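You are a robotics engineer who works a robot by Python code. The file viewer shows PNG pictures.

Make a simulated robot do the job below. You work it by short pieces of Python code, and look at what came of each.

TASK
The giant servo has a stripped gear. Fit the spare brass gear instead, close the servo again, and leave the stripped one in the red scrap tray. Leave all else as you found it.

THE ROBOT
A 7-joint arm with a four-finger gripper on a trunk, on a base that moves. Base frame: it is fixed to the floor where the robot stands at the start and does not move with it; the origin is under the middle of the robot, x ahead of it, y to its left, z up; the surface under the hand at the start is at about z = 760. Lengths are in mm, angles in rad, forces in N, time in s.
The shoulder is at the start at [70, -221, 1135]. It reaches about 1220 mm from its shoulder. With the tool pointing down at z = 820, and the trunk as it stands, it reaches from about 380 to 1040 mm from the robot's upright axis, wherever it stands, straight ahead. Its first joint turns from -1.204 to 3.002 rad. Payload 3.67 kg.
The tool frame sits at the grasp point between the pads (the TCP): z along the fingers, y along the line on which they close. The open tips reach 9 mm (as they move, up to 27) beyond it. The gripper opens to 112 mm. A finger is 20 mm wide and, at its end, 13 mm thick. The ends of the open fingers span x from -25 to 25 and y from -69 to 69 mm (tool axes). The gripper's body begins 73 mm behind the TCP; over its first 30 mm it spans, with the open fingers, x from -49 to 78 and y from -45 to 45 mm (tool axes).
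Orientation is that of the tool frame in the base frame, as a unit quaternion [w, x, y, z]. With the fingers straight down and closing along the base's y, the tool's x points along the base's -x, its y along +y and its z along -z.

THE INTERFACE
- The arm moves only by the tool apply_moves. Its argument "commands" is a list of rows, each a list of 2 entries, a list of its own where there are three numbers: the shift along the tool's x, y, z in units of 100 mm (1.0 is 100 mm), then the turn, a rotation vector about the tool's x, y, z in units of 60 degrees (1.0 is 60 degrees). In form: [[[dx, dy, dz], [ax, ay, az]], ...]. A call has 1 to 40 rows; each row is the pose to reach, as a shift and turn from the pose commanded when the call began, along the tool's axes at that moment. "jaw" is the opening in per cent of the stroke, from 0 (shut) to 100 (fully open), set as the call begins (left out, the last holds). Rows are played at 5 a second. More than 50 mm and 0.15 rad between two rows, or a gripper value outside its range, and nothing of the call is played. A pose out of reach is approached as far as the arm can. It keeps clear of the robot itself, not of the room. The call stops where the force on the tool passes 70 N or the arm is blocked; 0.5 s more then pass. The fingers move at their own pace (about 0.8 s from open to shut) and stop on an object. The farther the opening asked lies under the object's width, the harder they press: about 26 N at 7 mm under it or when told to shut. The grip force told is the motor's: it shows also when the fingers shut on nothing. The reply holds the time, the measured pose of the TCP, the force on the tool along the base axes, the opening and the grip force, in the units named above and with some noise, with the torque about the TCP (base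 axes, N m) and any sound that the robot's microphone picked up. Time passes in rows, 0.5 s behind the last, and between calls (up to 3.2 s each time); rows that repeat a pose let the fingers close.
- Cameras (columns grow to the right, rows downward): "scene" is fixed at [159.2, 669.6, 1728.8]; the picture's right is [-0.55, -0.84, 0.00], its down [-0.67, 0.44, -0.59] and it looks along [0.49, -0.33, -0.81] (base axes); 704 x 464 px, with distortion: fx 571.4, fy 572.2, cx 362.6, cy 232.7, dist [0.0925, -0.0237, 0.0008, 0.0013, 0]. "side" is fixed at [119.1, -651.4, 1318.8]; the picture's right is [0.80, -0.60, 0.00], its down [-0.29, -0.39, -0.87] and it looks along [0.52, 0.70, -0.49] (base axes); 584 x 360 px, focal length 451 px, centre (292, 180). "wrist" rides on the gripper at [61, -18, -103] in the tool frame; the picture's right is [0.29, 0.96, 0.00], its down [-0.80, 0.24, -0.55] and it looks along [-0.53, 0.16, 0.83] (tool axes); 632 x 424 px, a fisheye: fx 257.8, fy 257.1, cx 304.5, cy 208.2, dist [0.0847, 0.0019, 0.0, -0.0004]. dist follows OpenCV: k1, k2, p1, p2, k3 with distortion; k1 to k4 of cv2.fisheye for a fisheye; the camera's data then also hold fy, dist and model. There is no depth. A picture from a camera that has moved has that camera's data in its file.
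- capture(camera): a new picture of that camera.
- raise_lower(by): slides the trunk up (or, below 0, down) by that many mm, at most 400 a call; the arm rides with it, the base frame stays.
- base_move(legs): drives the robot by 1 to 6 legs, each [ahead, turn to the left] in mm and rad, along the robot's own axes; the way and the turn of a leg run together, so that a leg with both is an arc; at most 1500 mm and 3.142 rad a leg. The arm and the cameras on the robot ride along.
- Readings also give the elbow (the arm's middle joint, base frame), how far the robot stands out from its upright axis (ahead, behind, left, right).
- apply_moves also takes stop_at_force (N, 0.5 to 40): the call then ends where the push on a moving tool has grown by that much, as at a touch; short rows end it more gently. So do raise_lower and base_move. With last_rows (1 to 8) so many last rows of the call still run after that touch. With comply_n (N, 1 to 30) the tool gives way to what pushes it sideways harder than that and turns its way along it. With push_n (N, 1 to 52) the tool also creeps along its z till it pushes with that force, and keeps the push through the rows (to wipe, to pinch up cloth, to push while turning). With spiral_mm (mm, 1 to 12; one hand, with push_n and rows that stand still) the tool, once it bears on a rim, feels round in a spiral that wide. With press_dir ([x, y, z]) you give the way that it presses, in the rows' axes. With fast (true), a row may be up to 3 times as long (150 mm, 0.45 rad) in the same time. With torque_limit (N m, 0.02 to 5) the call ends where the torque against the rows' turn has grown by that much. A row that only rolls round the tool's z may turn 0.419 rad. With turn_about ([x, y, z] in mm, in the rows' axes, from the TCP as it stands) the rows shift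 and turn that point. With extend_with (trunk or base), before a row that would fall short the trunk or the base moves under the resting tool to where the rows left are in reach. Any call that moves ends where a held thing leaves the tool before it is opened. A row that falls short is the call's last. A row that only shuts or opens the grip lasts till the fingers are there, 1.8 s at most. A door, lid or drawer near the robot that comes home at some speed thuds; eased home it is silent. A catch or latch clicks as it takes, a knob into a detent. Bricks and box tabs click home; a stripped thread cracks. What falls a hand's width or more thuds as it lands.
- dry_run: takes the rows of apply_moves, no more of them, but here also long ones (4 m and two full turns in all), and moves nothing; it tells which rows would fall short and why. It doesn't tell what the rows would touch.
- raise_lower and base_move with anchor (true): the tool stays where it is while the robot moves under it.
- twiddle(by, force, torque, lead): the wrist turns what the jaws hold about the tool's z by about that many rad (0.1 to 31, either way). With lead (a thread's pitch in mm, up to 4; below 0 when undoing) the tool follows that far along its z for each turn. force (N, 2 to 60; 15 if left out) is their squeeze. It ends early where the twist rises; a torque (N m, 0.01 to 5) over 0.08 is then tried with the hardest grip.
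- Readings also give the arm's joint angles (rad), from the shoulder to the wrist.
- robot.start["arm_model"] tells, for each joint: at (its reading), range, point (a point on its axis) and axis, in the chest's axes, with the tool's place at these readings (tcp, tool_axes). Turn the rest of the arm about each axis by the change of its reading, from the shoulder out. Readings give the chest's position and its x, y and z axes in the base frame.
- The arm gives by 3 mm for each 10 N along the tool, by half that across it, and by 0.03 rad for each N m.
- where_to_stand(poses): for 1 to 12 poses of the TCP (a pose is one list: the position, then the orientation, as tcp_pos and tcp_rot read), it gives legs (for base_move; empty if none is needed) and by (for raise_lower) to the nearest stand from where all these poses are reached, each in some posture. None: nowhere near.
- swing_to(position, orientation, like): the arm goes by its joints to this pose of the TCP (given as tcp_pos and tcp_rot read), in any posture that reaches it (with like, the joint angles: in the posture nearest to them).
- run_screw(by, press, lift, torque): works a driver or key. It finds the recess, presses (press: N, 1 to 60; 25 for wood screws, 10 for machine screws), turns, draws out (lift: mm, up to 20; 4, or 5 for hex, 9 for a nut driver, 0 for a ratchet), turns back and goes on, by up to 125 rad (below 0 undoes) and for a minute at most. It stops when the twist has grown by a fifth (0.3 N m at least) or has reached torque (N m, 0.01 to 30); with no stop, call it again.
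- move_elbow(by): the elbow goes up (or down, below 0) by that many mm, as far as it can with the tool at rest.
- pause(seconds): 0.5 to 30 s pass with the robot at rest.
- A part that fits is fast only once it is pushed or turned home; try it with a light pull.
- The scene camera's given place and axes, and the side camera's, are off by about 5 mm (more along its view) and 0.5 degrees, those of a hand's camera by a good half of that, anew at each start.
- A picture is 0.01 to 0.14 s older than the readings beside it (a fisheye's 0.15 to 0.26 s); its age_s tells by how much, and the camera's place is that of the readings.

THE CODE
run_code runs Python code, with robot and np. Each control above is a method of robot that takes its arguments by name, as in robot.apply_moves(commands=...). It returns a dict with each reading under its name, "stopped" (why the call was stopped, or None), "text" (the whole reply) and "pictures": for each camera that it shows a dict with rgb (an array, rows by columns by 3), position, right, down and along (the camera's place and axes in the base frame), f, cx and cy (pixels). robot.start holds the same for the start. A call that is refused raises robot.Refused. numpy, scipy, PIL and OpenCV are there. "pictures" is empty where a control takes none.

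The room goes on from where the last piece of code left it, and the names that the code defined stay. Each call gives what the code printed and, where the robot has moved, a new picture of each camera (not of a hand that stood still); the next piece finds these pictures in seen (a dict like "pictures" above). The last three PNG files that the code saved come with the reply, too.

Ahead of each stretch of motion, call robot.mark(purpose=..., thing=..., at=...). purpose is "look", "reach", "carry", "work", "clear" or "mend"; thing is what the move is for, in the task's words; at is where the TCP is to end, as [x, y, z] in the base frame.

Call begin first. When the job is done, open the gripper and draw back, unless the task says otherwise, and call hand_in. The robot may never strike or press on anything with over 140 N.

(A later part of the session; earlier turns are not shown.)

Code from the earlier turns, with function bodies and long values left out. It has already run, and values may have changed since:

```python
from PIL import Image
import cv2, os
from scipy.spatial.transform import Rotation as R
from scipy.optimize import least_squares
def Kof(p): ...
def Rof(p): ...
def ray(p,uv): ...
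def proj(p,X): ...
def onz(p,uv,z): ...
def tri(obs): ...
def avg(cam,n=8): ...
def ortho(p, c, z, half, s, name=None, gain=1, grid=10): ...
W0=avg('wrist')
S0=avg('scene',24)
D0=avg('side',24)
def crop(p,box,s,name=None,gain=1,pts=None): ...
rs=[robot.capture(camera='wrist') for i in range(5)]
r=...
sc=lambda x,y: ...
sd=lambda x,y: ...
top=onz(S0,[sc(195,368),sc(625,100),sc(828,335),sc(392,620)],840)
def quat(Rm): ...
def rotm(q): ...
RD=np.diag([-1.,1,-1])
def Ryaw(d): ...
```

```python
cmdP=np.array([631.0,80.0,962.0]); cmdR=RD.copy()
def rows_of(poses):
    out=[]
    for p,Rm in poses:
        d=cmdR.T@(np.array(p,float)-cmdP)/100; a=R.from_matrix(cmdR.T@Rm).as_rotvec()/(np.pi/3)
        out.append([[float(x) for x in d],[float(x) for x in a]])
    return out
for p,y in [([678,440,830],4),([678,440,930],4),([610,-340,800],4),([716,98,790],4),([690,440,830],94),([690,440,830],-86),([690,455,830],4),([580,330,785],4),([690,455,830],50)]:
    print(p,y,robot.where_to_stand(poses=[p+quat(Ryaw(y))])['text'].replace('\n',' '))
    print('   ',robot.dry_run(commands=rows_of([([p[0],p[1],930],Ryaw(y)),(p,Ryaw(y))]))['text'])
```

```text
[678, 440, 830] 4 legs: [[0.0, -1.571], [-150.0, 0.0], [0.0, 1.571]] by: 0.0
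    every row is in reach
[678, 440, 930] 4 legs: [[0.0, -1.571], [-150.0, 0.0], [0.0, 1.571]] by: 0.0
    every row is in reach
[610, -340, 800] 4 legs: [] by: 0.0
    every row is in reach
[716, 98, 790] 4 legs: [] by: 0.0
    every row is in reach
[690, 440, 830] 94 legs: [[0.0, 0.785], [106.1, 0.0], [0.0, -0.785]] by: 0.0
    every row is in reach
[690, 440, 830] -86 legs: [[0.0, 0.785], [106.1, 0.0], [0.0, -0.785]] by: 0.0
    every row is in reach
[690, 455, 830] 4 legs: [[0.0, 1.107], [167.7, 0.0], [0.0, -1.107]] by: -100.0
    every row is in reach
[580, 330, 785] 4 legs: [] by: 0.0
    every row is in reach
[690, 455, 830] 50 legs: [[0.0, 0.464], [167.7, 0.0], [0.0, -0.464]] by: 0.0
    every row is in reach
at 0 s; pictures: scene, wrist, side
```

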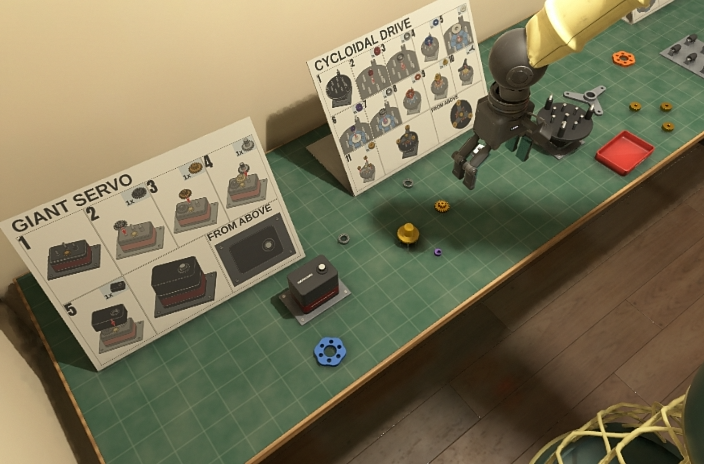

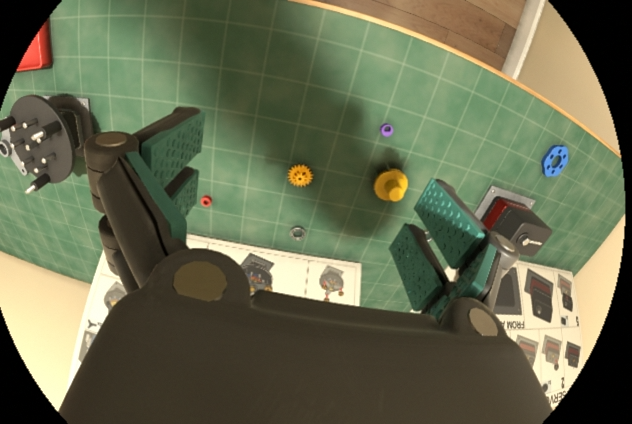

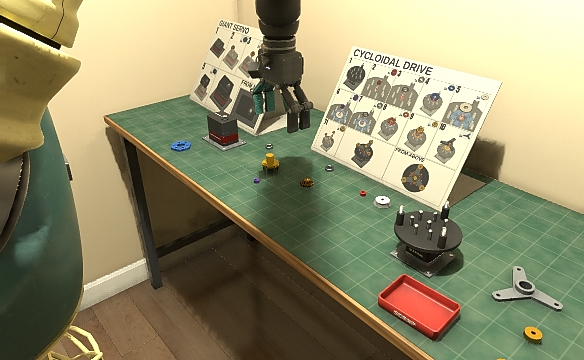

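```python
from scipy.spatial.transform import Slerp
LOG=[]
def show(r):
    print('t',r.get('time_s'),'pos',r['tcp_pos'],'rot(deg)',R.from_matrix(rotm(r['tcp_rot'])@RD.T).as_rotvec(degrees=True),'F',r['contact_force'],'M',r['moment'],'open',r['opening'],'grip',r['grasp_force'],'stopped',r['stopped'],'| cmd',cmdP)
    ex=[l for l in r['text'].split('\n') if l.split(':')[0] not in ('time_s','tcp_pos','tcp_rot','contact_force','moment','opening','grasp_force','joint angles','elbow','trunk travel left (down, up)','robot x, y, heading','stands out','chest position','chest axes')]
    if ex: print('   ',ex)
def play(poses,**kw):
    global cmdP,cmdR,last
    r=robot.apply_moves(commands=rows_of(poses),**kw)
    if r['stopped'] or 'push_n' in kw or 'comply_n' in kw:
        cmdP=np.array(r['tcp_pos'],float); cmdR=poses[-1][1] if np.allclose(poses[-1][1],cmdR,atol=1e-6) and 'comply_n' not in kw else rotm(r['tcp_rot'])
    else: cmdP=np.array(poses[-1][0],float); cmdR=poses[-1][1]
    last=r; LOG.append((cmdP.copy(),cmdR.copy(),r)); show(r); return r
def path(wps,Rend=None,v=200,acc=400,rad=30,rot=(0,1)):
    pts=[cmdP.copy()]+[np.array(w,float) for w in wps]; Rend=cmdR if Rend is None else Rend
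    C=[pts[0]]
    for i in range(1,len(pts)-1):
        a,b,c=pts[i-1:i+2]; la=np.linalg.norm(b-a); lc=np.linalg.norm(c-b)
        rr=rad[i-1] if hasattr(rad,'__len__') else rad
        p0=b+(a-b)/la*min(rr,la*(1 if i==1 else .5)); p2=b+(c-b)/lc*min(rr,lc*(1 if i==len(pts)-2 else .5))
        for t in np.linspace(0,1,15): C.append((1-t)**2*p0+2*t*(1-t)*b+t*t*p2)
    C.append(pts[-1]); C=np.array(C); s=np.r_[0,np.cumsum(np.linalg.norm(np.diff(C,axis=0),axis=1)+1e-9)]; L=s[-1]
    ang=np.linalg.norm(R.from_matrix(cmdR.T@Rend).as_rotvec())
    vv=min(v,np.sqrt(L*acc)); T=L/vv+vv/acc; fr=(vv/acc)/T
    n=max(1,int(np.ceil(T/.2)))
    sl=Slerp([0,1],R.from_matrix([cmdR,Rend]))
    while True:
        t=np.arange(1,n+1)/n; vm=1/(1-fr)
        u=np.where(t<fr,vm*t*t/(2*fr),np.where(t>1-fr,1-vm*(1-t)**2/(2*fr),vm*(t-fr/2)))
        w=np.clip((u-rot[0])/(rot[1]-rot[0]),0,1)
        if np.max(np.diff(np.r_[0,w]))*ang<0.14 and np.max(np.diff(np.r_[0,u]))*L<49: break
        n+=1
    return [(np.array([np.interp(x*L,s,C[:,k]) for k in range(3)]),sl(y).as_matrix()) for x,y in zip(u,w)]
def hold(n=1): return [(cmdP.copy(),cmdR.copy())]*n
robot.mark(purpose='reach',thing="the servo's cover",at=[677,439,830])
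r=play(path([[674,439,940],[676,439,885]],Ryaw(4.2),rad=50))
W1=avg('wrist',8); W1['tcp']=(np.array(r['tcp_pos']),rotm(r['tcp_rot'])); W1['cmd']=(cmdP.copy(),cmdR.copy())
print(r['text'])
crop(W1,(160,70,480,310),4,'a.png',1.3)
ortho(W1,(677,440),835,70,7,'b.png',1.5)
```

```text
t 5.2 pos [676.1, 440.6, 884.9] rot(deg) [-0.23 -0.11  4.13] F [-1.1, -0.1, -0.1] M [0.01, 0.02, -0.02] open 111.6 grip 0.1 stopped None | cmd [676. 439. 885.]
    ["joints allow a turn about the tool's z of: [1.571, -4.189]"]
time_s: 5.2
tcp_pos: [676.1, 440.6, 884.9]
tcp_rot: [0.001, -0.036, 0.999, -0.002]
contact_force: [-1.1, -0.1, -0.1]
moment: [0.01, 0.02, -0.02]
opening: 111.6
grasp_force: 0.1
joint angles: [1.761, -0.353, 1.241, 1.075, -1.218, -1.321, 1.281]
elbow: [540.5, -7.9, 1213.7]
joints allow a turn about the tool's z of: [1.571, -4.189]
trunk travel left (down, up): [-583.0, 257.0]
robot x, y, heading: [-1.4, 0.3, -0.005]
stands out: [727.0, 280.0, 519.0, 307.0]
chest position: [0.9, 0.7, 1135.3]
chest axes: [[1.0, 0.0002, -0.0002], [-0.0002, 1.0, 0.0], [0.0002, 0.0, 1.0]]
at 5 s; pictures: scene, wrist, side, a.png, b.png
```

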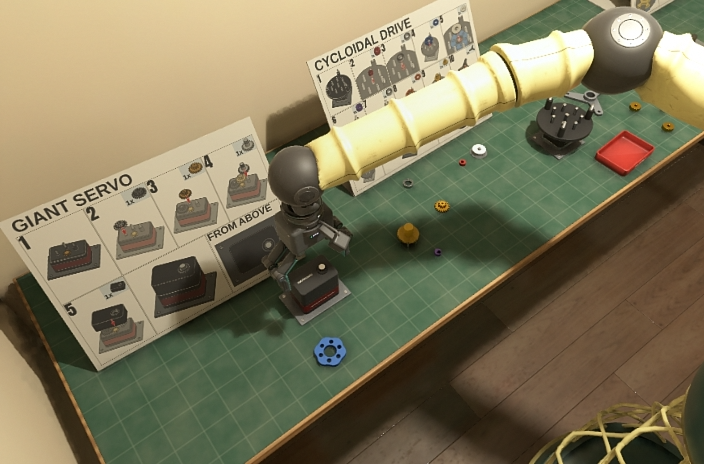

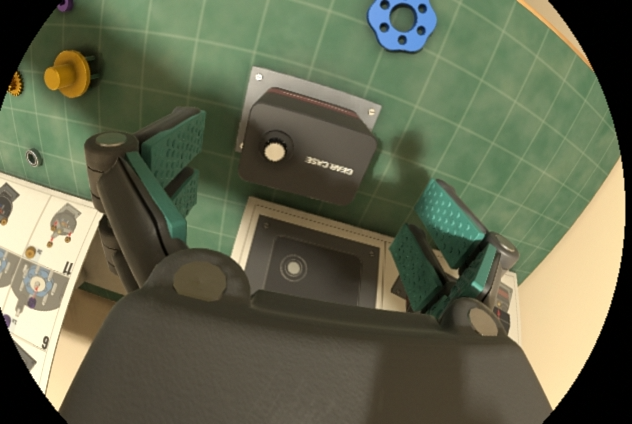

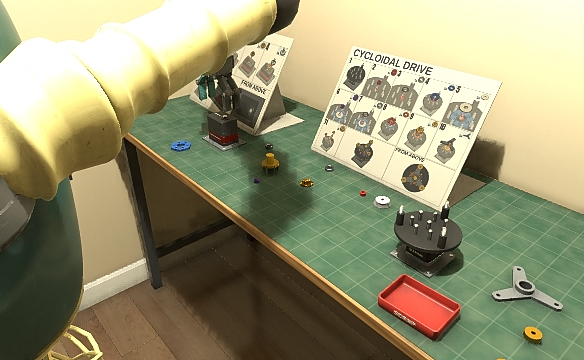

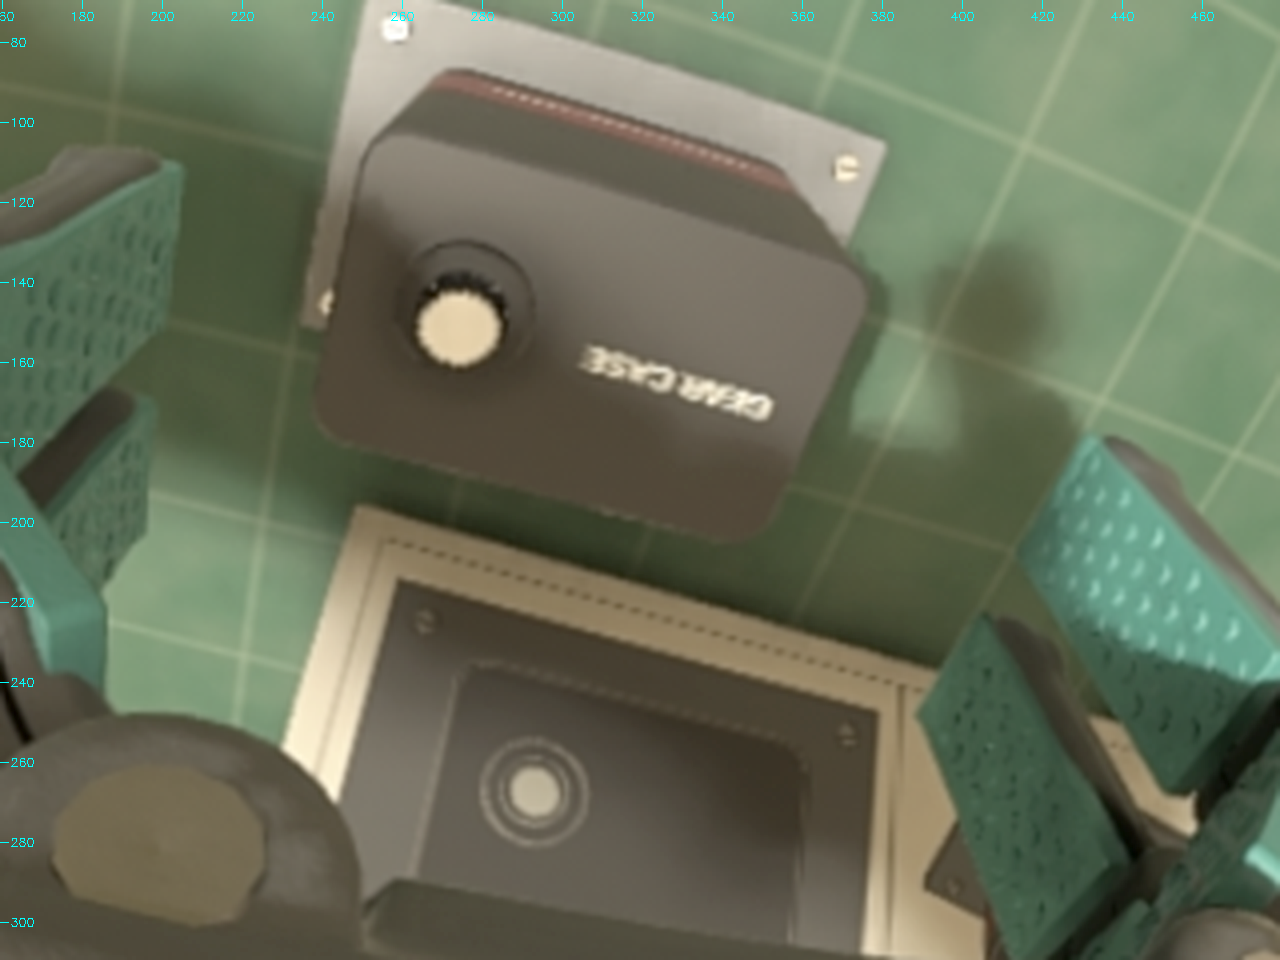

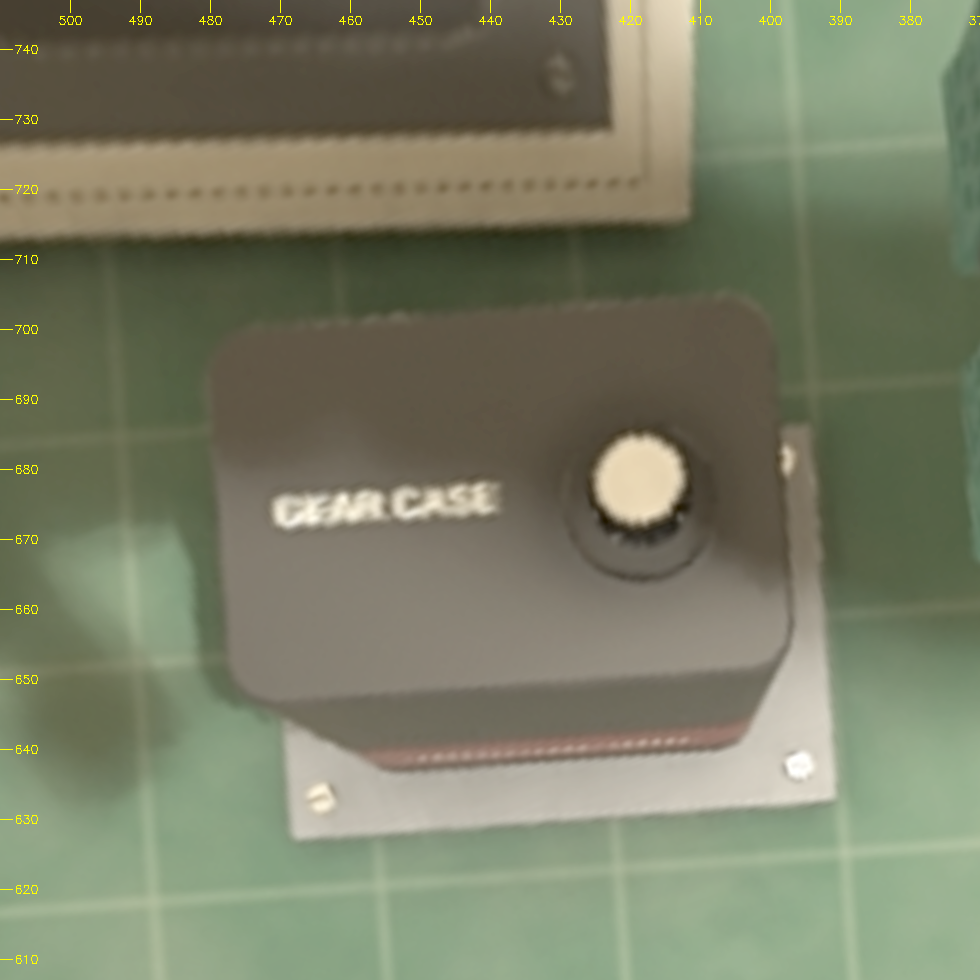

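```python
from scipy.ndimage import map_coordinates, gaussian_filter, binary_erosion
def withpose(p,pos,Rm):
    q=dict(p); q['position']=np.array(pos,float); q['right'],q['down'],q['along']=Rm; return q
def pert(p,x): return withpose(p,p['position']+x[:3],Rof(p)@R.from_rotvec(np.radians(x[3:6])).as_matrix().T)
def gridobs(p,G,win=4,rng=330):
    # G=(x0,y0,ang,pitch,z)
    a=np.radians(G[2]); ex=np.array([np.cos(a),np.sin(a),0]); ey=np.array([-np.sin(a),np.cos(a),0]); o=np.array([G[0],G[1],G[4]])
    im=p['rgb'].astype(float); L=np.log(im[...,0]+im[...,1]*.5+10)
    green=(im[...,1]>im[...,0]*1.03)&(im[...,1]>im[...,2]*1.17)
    green=binary_erosion(green,iterations=2)
    c=p['position']-o; ci=int(round(c@ex/G[3])); cj=int(round(c@ey/G[3])); N=int(rng/G[3])
    obs=[]; ts=np.linspace(-win-3,win+3,int((win+3)*8)+1)
    for ax,(e,f,c1,c2) in enumerate([(ex,ey,ci,cj),(ey,ex,cj,ci)]):
        for i in range(c1-N,c1+N+1):
            for j in range(c2-N,c2+N+1):
                for fr in (.25,.5,.75):
                    m=o+e*i*G[3]+f*(j+fr)*G[3]
                    X=m+ts[:,None,None]*e+np.linspace(-6,6,9)[None,:,None]*f
                    uv=proj(p,X.reshape(-1,3))
                    if uv.min()<2 or uv[:,0].max()>im.shape[1]-3 or uv[:,1].max()>im.shape[0]-3: continue
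                    if green[uv[:,1].round().astype(int),uv[:,0].round().astype(int)].mean()<.97: continue
                    pr=map_coordinates(L,[uv[:,1],uv[:,0]],order=1).reshape(len(ts),9).mean(1)
                    pr=gaussian_filter(pr,2); k=11
                    rg=pr[k:-k]-np.maximum(pr[:-2*k],pr[2*k:]); r2=pr[k:-k]-.5*(pr[:-2*k]+pr[2*k:]); b=np.argmax(r2)
                    if b==0 or b==len(rg)-1 or rg[b]<.04: continue
                    dd=.5*(r2[b-1]-r2[b+1])/(r2[b-1]-2*r2[b]+r2[b+1]); t=ts[k+b]+dd*(ts[1]-ts[0])
                    obs.append((ax,i,*proj(p,m+t*e)[0],np.linalg.norm(proj(p,m+e)-proj(p,m))))
    return np.array(obs)
def gridres(p,G,obs):
    a=np.radians(G[2]); X=onz(p,obs[:,2:4],G[4])[:,:2]-G[:2]
    u=X@[np.cos(a),np.sin(a)]; v=X@[-np.sin(a),np.cos(a)]
    return (np.where(obs[:,0]==0,u,v)-obs[:,1]*G[3])*obs[:,4]
def gridpose(p,G,verbose=True,win=5):
    x=np.zeros(6)
    for w in (win,2):
        obs=gridobs(pert(p,x),G,w)
        s=least_squares(lambda x:gridres(pert(p,x),G,obs),x,loss='cauchy',f_scale=.5 if w>2 else .2); x=s.x
    if verbose: print('grid n',len(obs),'mad',np.median(np.abs(s.fun)).round(3),'dx',x)
    return pert(p,x)
g0=onz(W1,[(160+1027/4-.5,70+147/4-.5)],760)[0]; print(g0)
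G=np.array([g0[0],g0[1],3.8,50,760])
for p in (W1,W0):
    g=G.copy()
    for w in (8,3):
        obs=gridobs(p,g,w)
        s=least_squares(lambda x:gridres(pert(p,np.r_[0,0,0,x[4],x[5],0]),np.r_[x[:4],760],obs),np.r_[g[:4],0,0],loss='cauchy',f_scale=.4); g[:4]=s.x[:4]
    print(len(obs),s.x,np.median(np.abs(s.fun)))
print(W1['position'],W1['tcp'][1].T@(W1['position']-W1['tcp'][0]),'\n',Rof(W1)@W1['tcp'][1]*100)
a=crop(W0,(150,95,230,215),8,None,1.5); b=crop(W0,(380,165,460,285),8,None,1.5)
Image.fromarray(np.hstack([a,b])).save('a.png')
a=crop(W1,(150,95,230,215),8,None,1.5); b=crop(W1,(380,165,460,285),8,None,1.5)
Image.fromarray(np.hstack([a,b])).save('b.png')
```

```text
[619.15 523.91 760.  ]
221 [619.01 523.17   4.05  49.52  -0.09   0.06] 0.2508012650584381
314 [617.96 524.65   4.12  50.07  -0.09   0.09] 0.35938700675765295
[616.3 416.  987.9] [  61.22  -20.65 -103.03] 
 [[ 28.72  95.79  -0.09]
 [-79.75  23.86 -55.41]
 [-53.06  15.99  83.24]]
at 5 s; pictures: a.png, b.png
```

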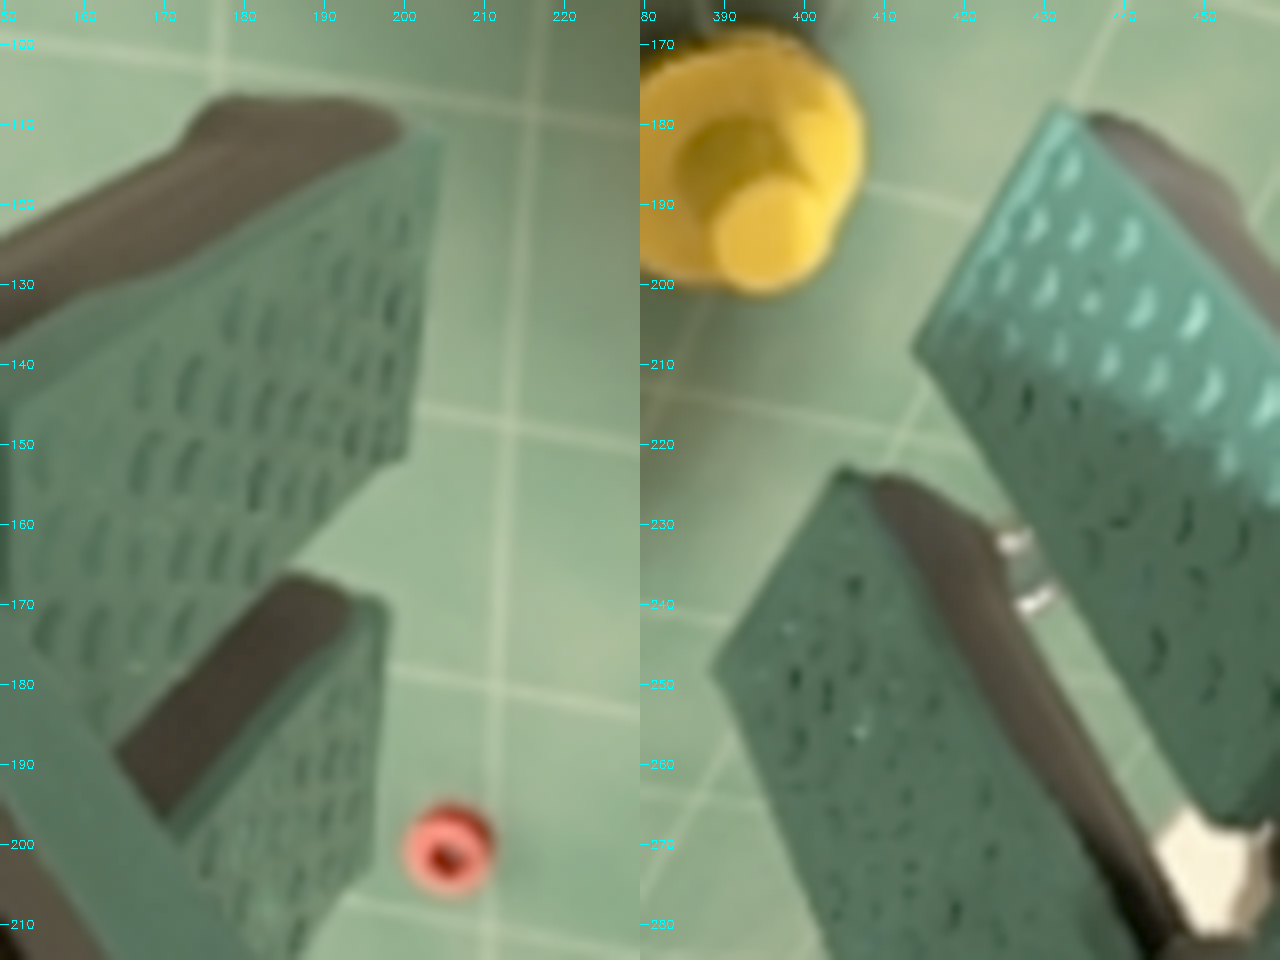

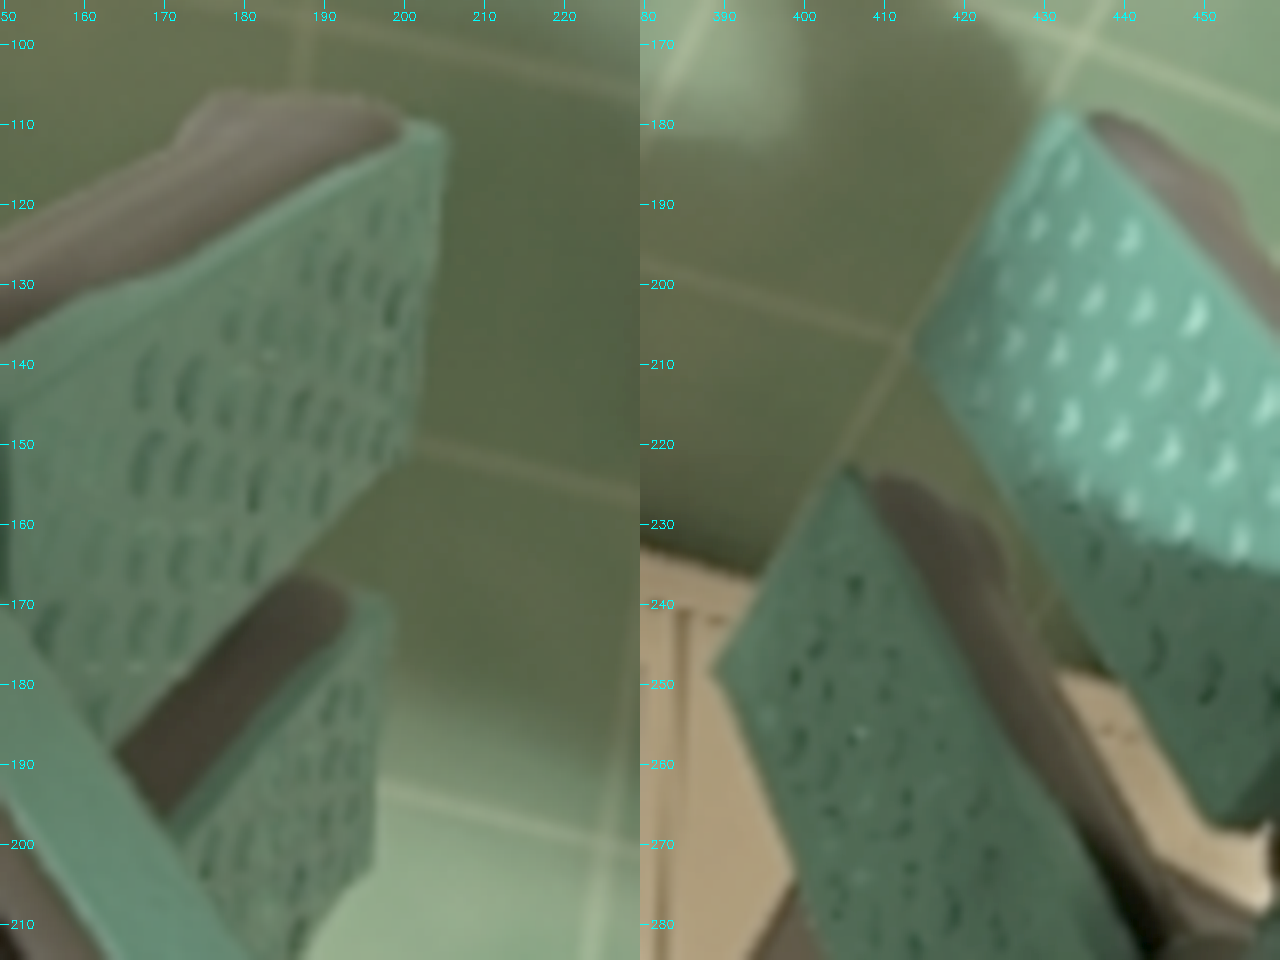

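```python
Rct=Rof(W0)@RD   # rows: cam axes in tool
CT0=withpose(W0,[61,-18.4,-103],Rct)
uvf=np.array([(205,111.5),(200.3,151.7),(198.2,169.8),(195.8,203),(431,177.7),(413.3,208.2),(404.3,222.8),(388,248)])
def fm(xo,xi,h,z): return np.array([[x,s*h,z] for s in(-1,1) for x in (xo,xi,-xi,-xo)])
print(onz(CT0,uvf,9))
s=least_squares(lambda x:np.r_[(proj(pert(CT0,x),fm(x[6],x[7],55.8,9))-uvf).ravel()/.4,x[:3]/3,x[3:6]/.3],np.r_[np.zeros(6),25,5]); print(s.x,s.fun)
G=np.array([618.5,524,4.1,50,760])
g1=gridpose(W1,G); g0=gridpose(W0,G)
for g in (g0,g1):
    obs=gridobs(g,G,2); rs=gridres(g,G,obs)/obs[:,4]
    for ax in (0,1):
        print([(int(i),round(float(np.median(rs[(obs[:,0]==ax)&(obs[:,1]==i)])),2)) for i in np.unique(obs[obs[:,0]==ax,1])])
print(g0['position'],g1['position'])
print('shaft',tri([(g0,(260+1062/4-.5,110+527/4-.5)),(g1,(160+459/4-.5,70+328/4-.5))]))
print('screw',tri([(g0,(260+931/4-.5,110+324/4-.5)),(g1,(160+395/4-.5,70+28/4-.5))]))
print('screw',tri([(g0,(260+1086/4-.5,110+372/4-.5)),(g1,(160+846/4-.5,70+168/4-.5))]))
Image.fromarray(np.hstack([ortho(g,(677,440),833,50,7,None,1.5) for g in (g0,g1)])).save('a.png')
```

```text
[[ 26.2  -53.96   9.  ]
 [  6.24 -53.84   9.  ]
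 [ -3.77 -54.     9.  ]
 [-24.21 -53.88   9.  ]
 [ 26.35  60.02   9.  ]
 [  6.63  60.12   9.  ]
 [ -3.78  60.07   9.  ]
 [-23.73  59.84   9.  ]]
[-2.37 -2.63  2.36 -0.04 -0.04  0.08 24.6   4.99] [ 0.07 -0.3  -0.4  -0.06  0.35  0.96  0.09 -0.85  0.13 -0.43 -0.81  0.59 -0.1  -0.13  0.66  0.25 -0.79 -0.88  0.79 -0.14 -0.12  0.27]
grid n 222 mad 0.094 dx [-0.29  0.01  2.23 -0.1   0.08  0.04]
grid n 314 mad 0.141 dx [ 0.39 -0.73 -0.41 -0.04  0.06 -0.01]
[(-2, -0.03), (-1, 1.06), (0, -0.07), (1, 1.06), (2, -0.05), (3, 1.1)]
[(-15, 0.09), (-14, -0.96), (-13, 0.21), (-12, -0.99), (-11, 0.06), (-10, -1.03), (-9, 0.11), (-8, -1.04), (-7, 0.08), (-6, -1.0), (-5, 0.13), (-4, -0.97), (-3, 0.12)]
[(-2, -0.0), (-1, 1.07), (0, -0.04), (1, 1.07), (2, -0.03), (3, 1.11), (4, -0.02)]
[(-8, -0.16), (-7, 0.86), (-6, -0.07), (-5, 1.06), (-4, -0.03), (-3, 0.85), (-2, -0.03), (-1, 1.05), (0, -0.08), (1, 1.06), (2, -0.09), (3, 1.06), (4, -0.04)]
[ 569.99   59.47 1065.39] [616.01 416.01 990.13]
shaft (array([674.77, 418.3 , 844.26]), [array([-0. ,  0.1]), array([ 0.1, -0.3])])
screw (array([647.24, 385.52, 763.39]), [array([-0.,  0.]), array([ 0. , -0.1])])
screw (array([639.58, 486.93, 763.12]), [array([-0.2,  0.3]), array([ 0.4, -0.7])])
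at 5 s; pictures: a.png
```

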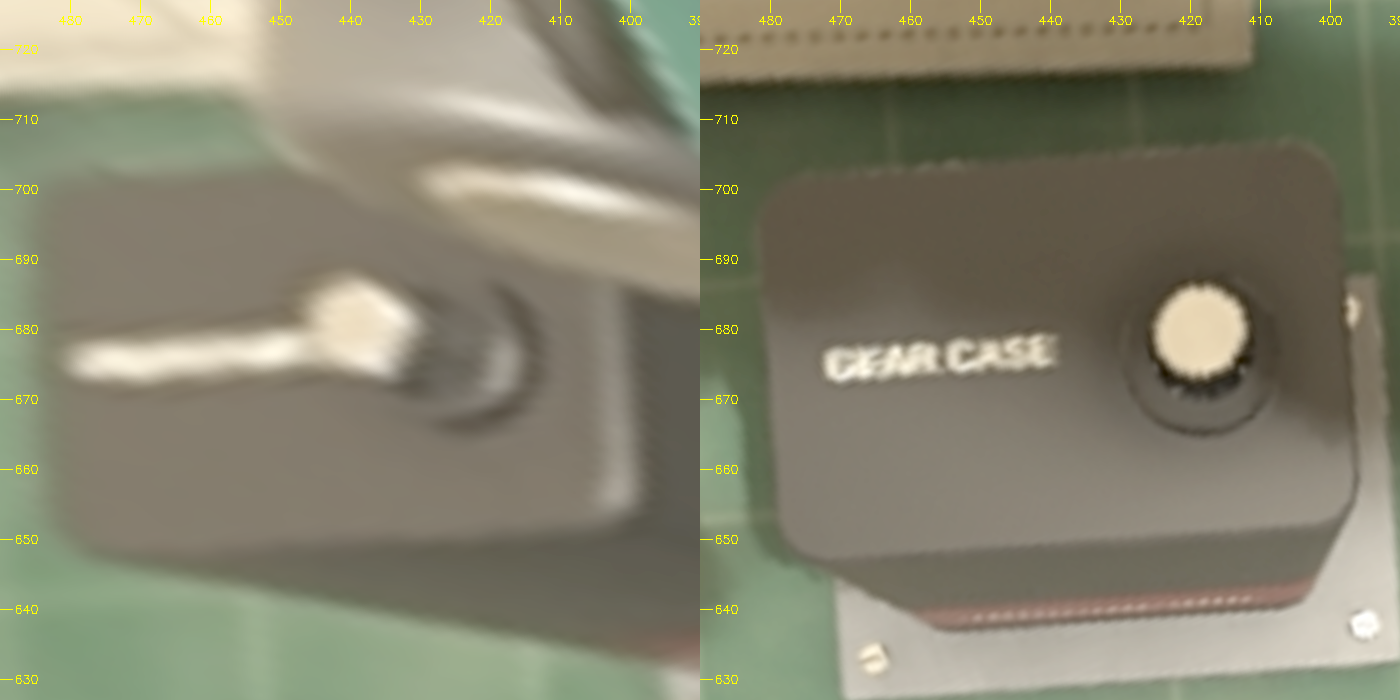

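```python
CT=pert(CT0,s.x[:6])
def gridres(p,G,obs):
    a=np.radians(G[2]); X=onz(p,obs[:,2:4],G[4])[:,:2]-G[:2]
    u=X@[np.cos(a),np.sin(a)]; v=X@[-np.sin(a),np.cos(a)]
    return (np.where(obs[:,0]==0,u,v)-obs[:,1]*G[3]-1.06*(obs[:,1]%2-.5))*obs[:,4]
def toolpose(g):
    Rt=Rof(g).T@Rof(CT); return g['position']-Rt@CT['position'],Rt
def rv(Rm): return R.from_matrix(Rm@RD.T).as_rotvec(degrees=True)
g1=gridpose(W1,G); g0=gridpose(W0,G)
for g in (g0,g1): p,Rm=toolpose(g); print(p,rv(Rm))
print('shaft',tri([(g0,(260+1062/4-.5,110+527/4-.5)),(g1,(160+459/4-.5,70+328/4-.5))]))
print('screw',tri([(g0,(260+931/4-.5,110+324/4-.5)),(g1,(160+395/4-.5,70+28/4-.5))]))
print('screw',tri([(g0,(260+1086/4-.5,110+372/4-.5)),(g1,(160+846/4-.5,70+168/4-.5))]))
Image.fromarray(np.hstack([ortho(g,(675,440),834,50,7,None,1.5) for g in (g0,g1)])).save('a.png')
VIEWS={}
def look(name,n=8):
    w=avg('wrist',n); g=gridpose(w,G); g['tool']=toolpose(g); g['cmd']=(cmdP.copy(),cmdR.copy()); g['raw']=w['position']
    print(name,'tool in grid frame',g['tool'][0],rv(g['tool'][1]),'minus cmd',g['tool'][0]-cmdP,'minus read',g['tool'][0]-last['tcp_pos'])
    VIEWS[name]=g; return g
def intool(g):
    q=dict(CT); q['rgb']=g['rgb']; return q
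def plane(p,o,e1,e2,h1,h2,s,name=None,gain=1):
    # picture right=e1, up=e2
    a=(np.arange(int(2*h1*s))+.5)/s-h1; b=h2-(np.arange(int(2*h2*s))+.5)/s
    A,B=np.meshgrid(a,b); X=np.array(o)+A[...,None]*np.array(e1)+B[...,None]*np.array(e2)
    uv=proj(p,X.reshape(-1,3)).astype(np.float32)
    im=cv2.remap(p['rgb'],uv[:,0].reshape(A.shape),uv[:,1].reshape(A.shape),cv2.INTER_CUBIC)
    if gain!=1: im=(255*(im/255.)**(1/gain)).astype(np.uint8)
    for g in range(-int(h2//10)*10,int(h2),10):
        r=int((h2-g)*s); cv2.line(im,(0,r),(12,r),(255,255,0),1); cv2.putText(im,'%d'%(g+np.dot(o,e2)),(14,r+4),0,.4,(255,255,0),1)
    for g in range(-int(h1//10)*10,int(h1),10):
        r=int((h1+g)*s); cv2.line(im,(r,0),(r,12),(255,255,0),1); cv2.putText(im,'%d'%g,(r-8,24),0,.4,(255,255,0),1)
    if name: Image.fromarray(im).save(name)
    return im
a=np.radians(4.1); EX=np.array([np.cos(a),np.sin(a),0]); EY=np.array([-np.sin(a),np.cos(a),0]); EZ=np.array([0,0,1.])
plane(g0,np.array([674.5,438.5,800])-40.6*EY,EX,EZ,50,50,7,'b.png',1.5)
ortho(g1,(640,360),760,150,3,'c.png',1.2,grid=50)
```

```text
grid n 222 mad 0.032 dx [-0.72 -0.51  2.21 -0.1   0.09  0.04]
grid n 313 mad 0.042 dx [-0.18 -0.35 -0.4  -0.03  0.06 -0.01]
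[627.86  80.82 964.64] [-0.07  0.09  0.08]
[672.4  440.12 889.26] [-0.34  0.08  4.17]
shaft (array([673.99, 417.78, 844.88]), [array([-0.1,  0.1]), array([ 0.1, -0.3])])
screw (array([646.58, 385.13, 764.16]), [array([-0. ,  0.1]), array([ 0.1, -0.2])])
screw (array([638.92, 486.15, 763.99]), [array([-0.3,  0.4]), array([ 0.5, -0.8])])
at 5 s; pictures: a.png, b.png, c.png
```

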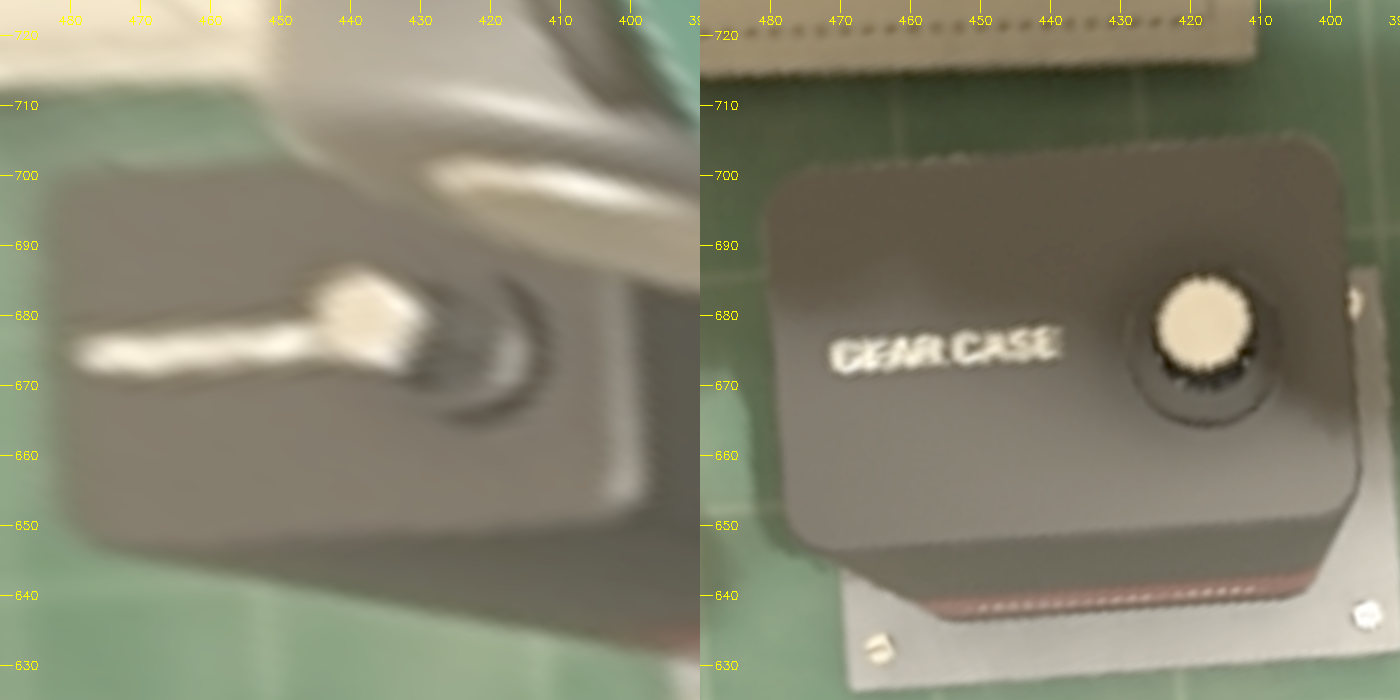

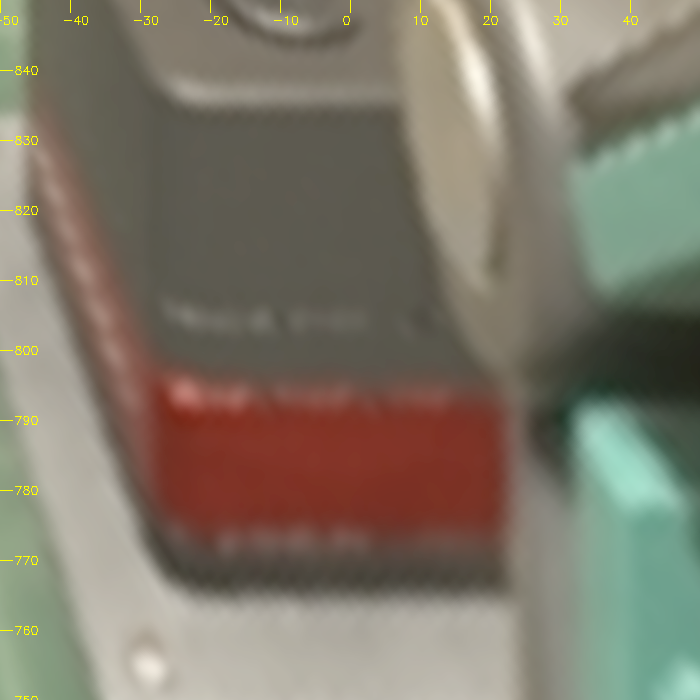

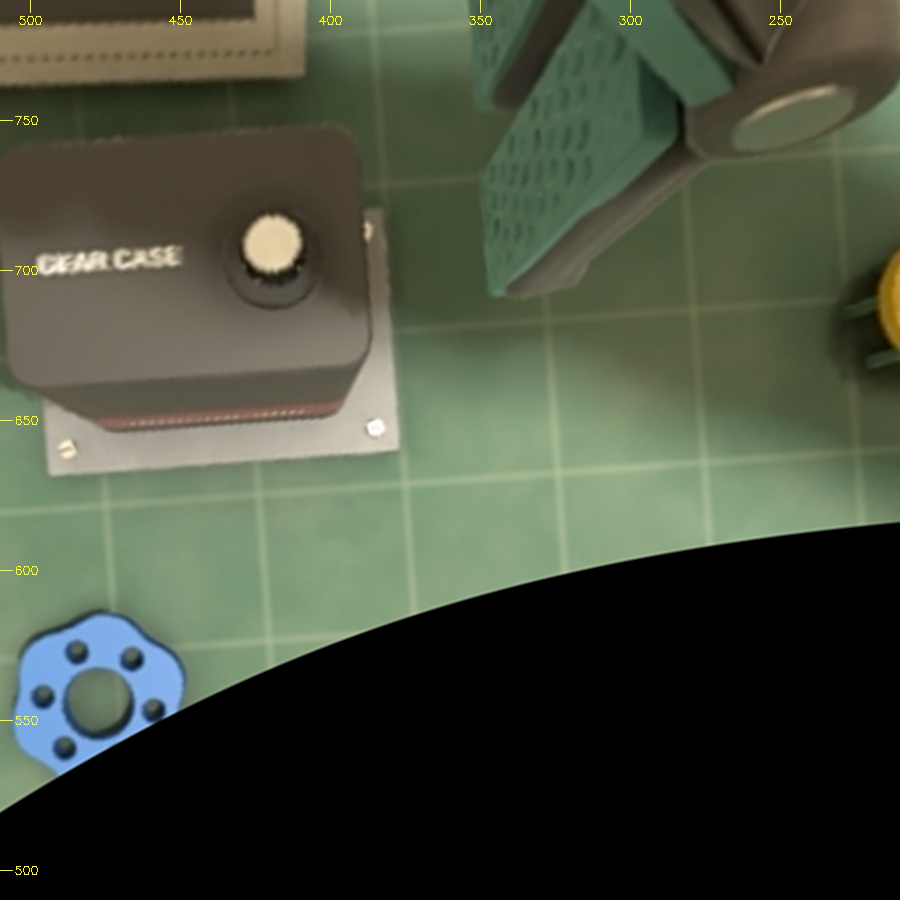

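```python
RW=R.from_rotvec([0.28,-0.06,0],degrees=True).as_matrix()@Ryaw(4.35)
robot.mark(purpose='reach',thing="the servo's cover",at=[679.1,436.9,826])
r=play(path([[679.1,436.9,826]],RW,v=100))
r=play(hold(1),jaw=60)
g2=look('cover gripped')
crop(g2,(160,70,480,310),4,'a.png',1.3)
crop(avg('side'),(185,70,275,160),10,'b.png',1.5)
```

```text
t 6.6 pos [679.0, 437.5, 826.6] rot(deg) [0.46 0.   4.13] F [1.0, -0.1, 0.1] M [-0.02, 0.0, 0.0] open 111.6 grip 0.1 stopped None | cmd [679.1 436.9 826. ]
    ["joints allow a turn about the tool's z of: [1.396, -4.189]"]
t 7.3 pos [679.3, 437.7, 826.8] rot(deg) [0.46 0.11 4.13] F [0.6, -0.5, 2.2] M [-0.04, 0.04, 0.0] open 82.0 grip 26.1 stopped None | cmd [679.1 436.9 826. ]
    ['mean force: [0.0, -0.3, 1.2]', "joints allow a turn about the tool's z of: [1.396, -4.189]"]
grid n 208 mad 0.034 dx [-0.08 -1.74  0.93 -0.01  0.1  -0.11]
cover gripped tool in grid frame [676.25 437.69 829.31] [0.34 0.22 4.18] minus cmd [-2.85  0.79  3.31] minus read [-3.05 -0.01  2.51]
at 7 s; pictures: scene, wrist, side, a.png, b.png
```

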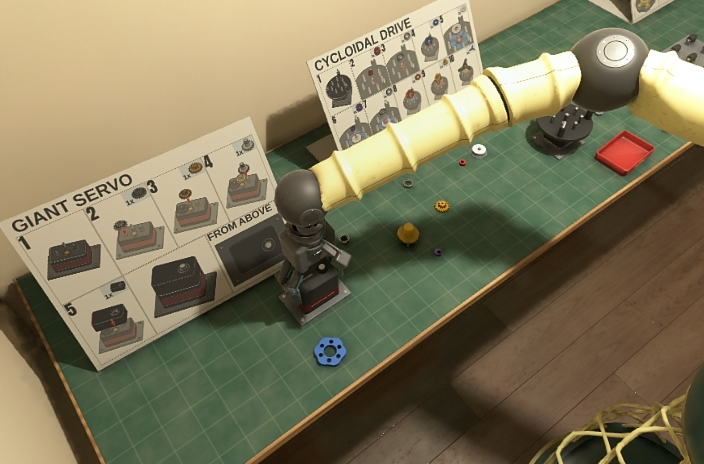

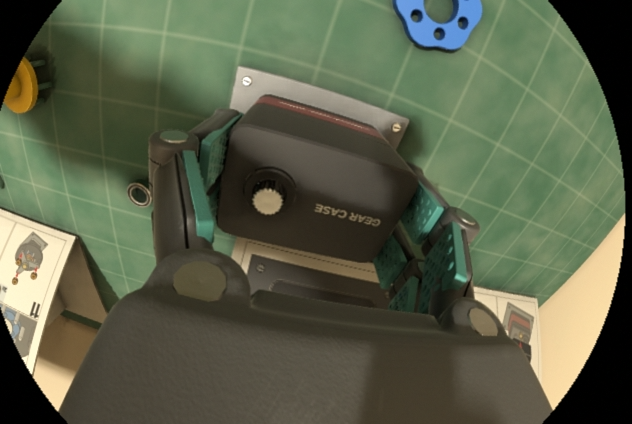

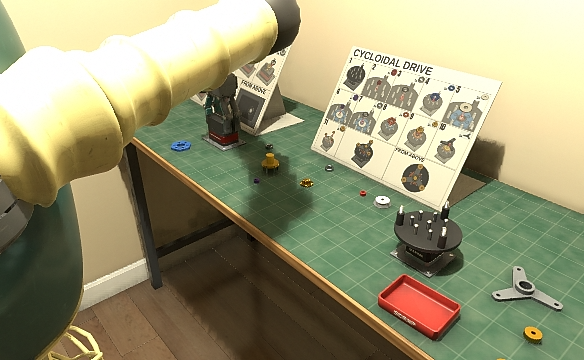

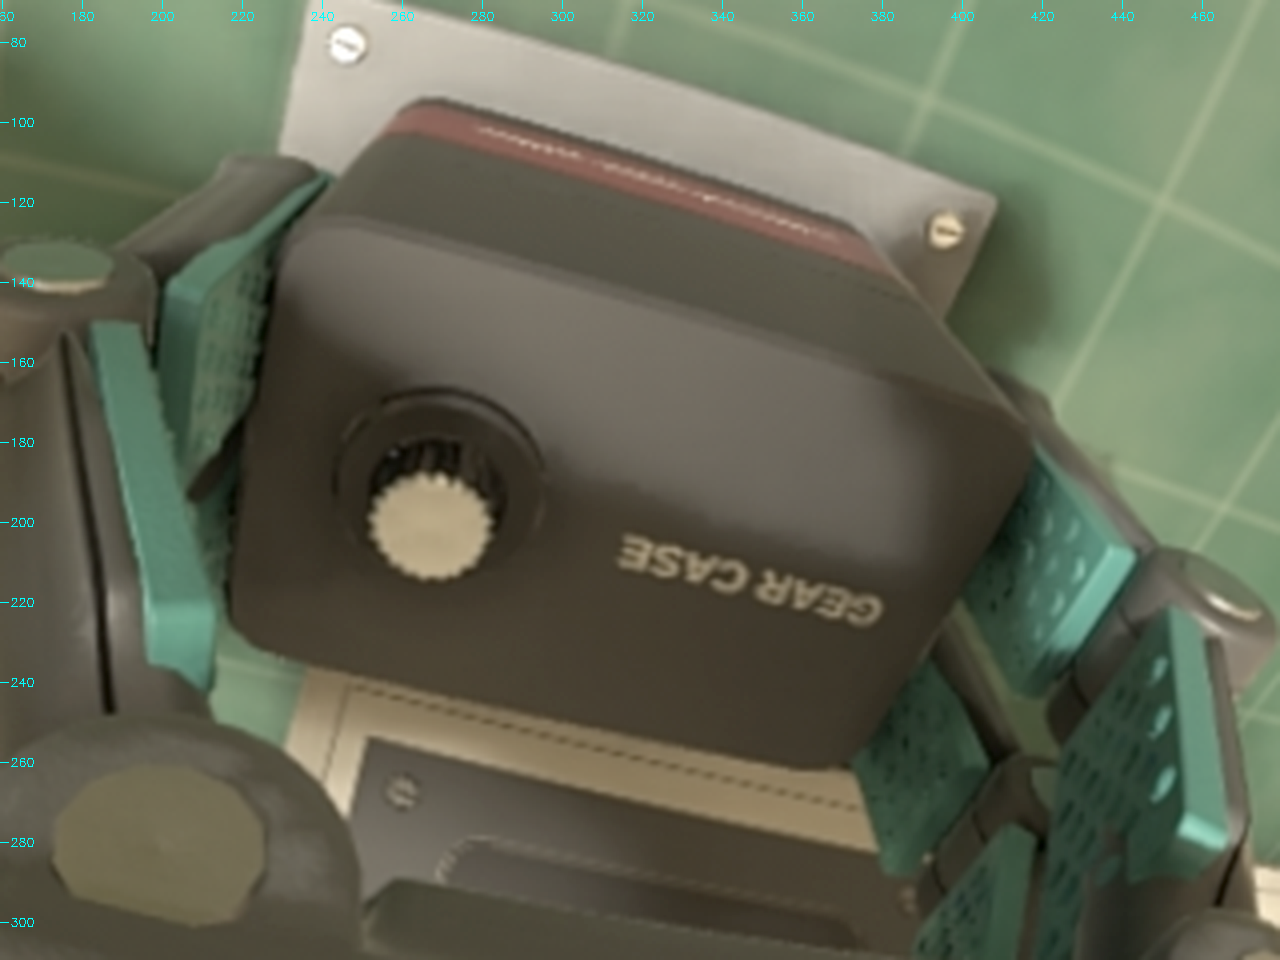

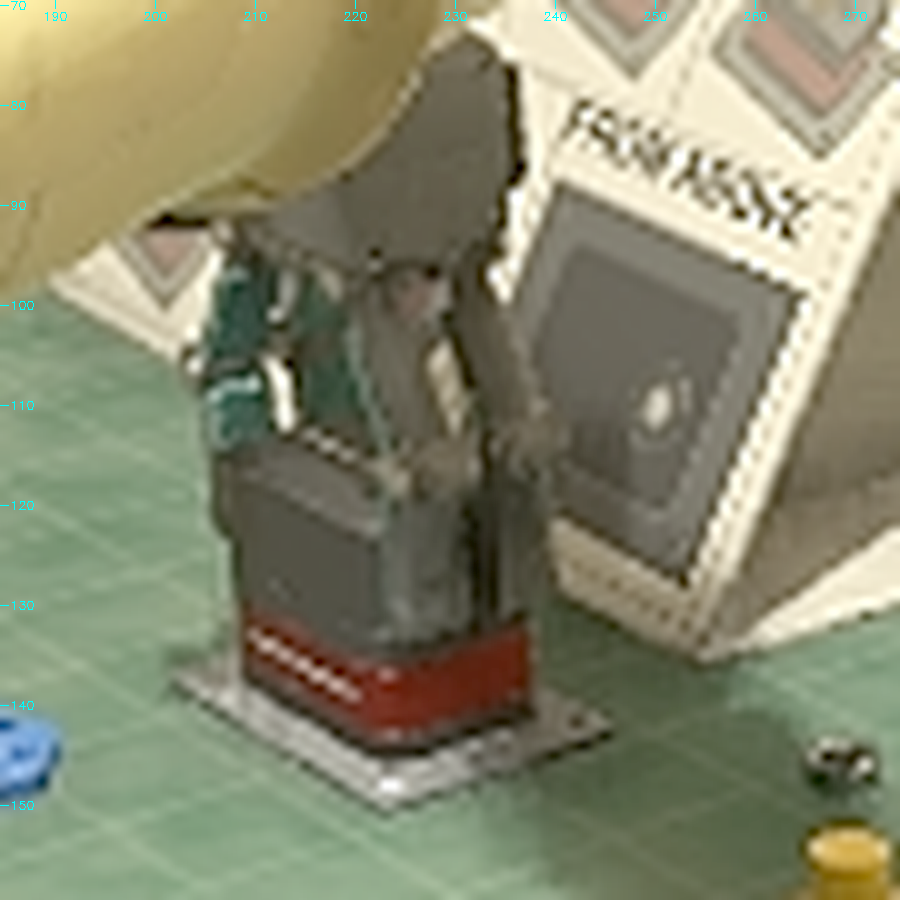

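```python
COVER_CMD=cmdP.copy()
print('shaft',tri([(g0,(260+1062/4-.5,110+527/4-.5)),(g1,(160+459/4-.5,70+328/4-.5)),(g2,(160+432/4-.5,70+527/4-.5))]))
robot.mark(purpose='work',thing="pull the cover off the servo",at=list(cmdP+[0,0,58]))
r=play([(cmdP+[0,0,z],RW) for z in (2,5,9,13,18)],stop_at_force=32)
if not r['stopped'] and abs(r['contact_force'][2])<5:
    r=play(path([COVER_CMD+[0,0,58]],RW,v=80))
g3=look('cover lifted')
crop(g3,(160,70,480,310),4,'a.png',1.3)
crop(avg('side'),(185,70,275,160),10,'b.png',1.5)
crop(avg('scene'),(270,235,360,325),11,'c.png',1.5)
```

```text
shaft (array([674.1 , 417.83, 844.97]), [array([-0. ,  0.2]), array([ 0.1, -0.1]), array([ 0. , -0.8])])
t 8.8 pos [678.1, 436.5, 843.5] rot(deg) [0.46 0.   4.13] F [-0.6, 0.0, -0.5] M [-0.01, 0.04, 0.0] open 82.0 grip 26.3 stopped None | cmd [679.1 436.9 844. ]
    ["joints allow a turn about the tool's z of: [1.571, -4.189]", 'heard: pop']
t 10.1 pos [677.8, 436.9, 883.6] rot(deg) [0.34 0.11 4.24] F [0.3, -0.1, -1.5] M [0.02, -0.01, 0.02] open 82.0 grip 26.5 stopped None | cmd [679.1 436.9 884. ]
    ["joints allow a turn about the tool's z of: [1.745, -4.189]"]
grid n 239 mad 0.037 dx [ 0.   -2.06 -0.56  0.07  0.04  0.03]
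cover lifted tool in grid frame [675.15 437.21 884.86] [0.4  0.2  4.22] minus cmd [-3.95  0.31  0.86] minus read [-2.65  0.31  1.26]
at 10 s; pictures: scene, wrist, side, a.png, b.png, c.png
```

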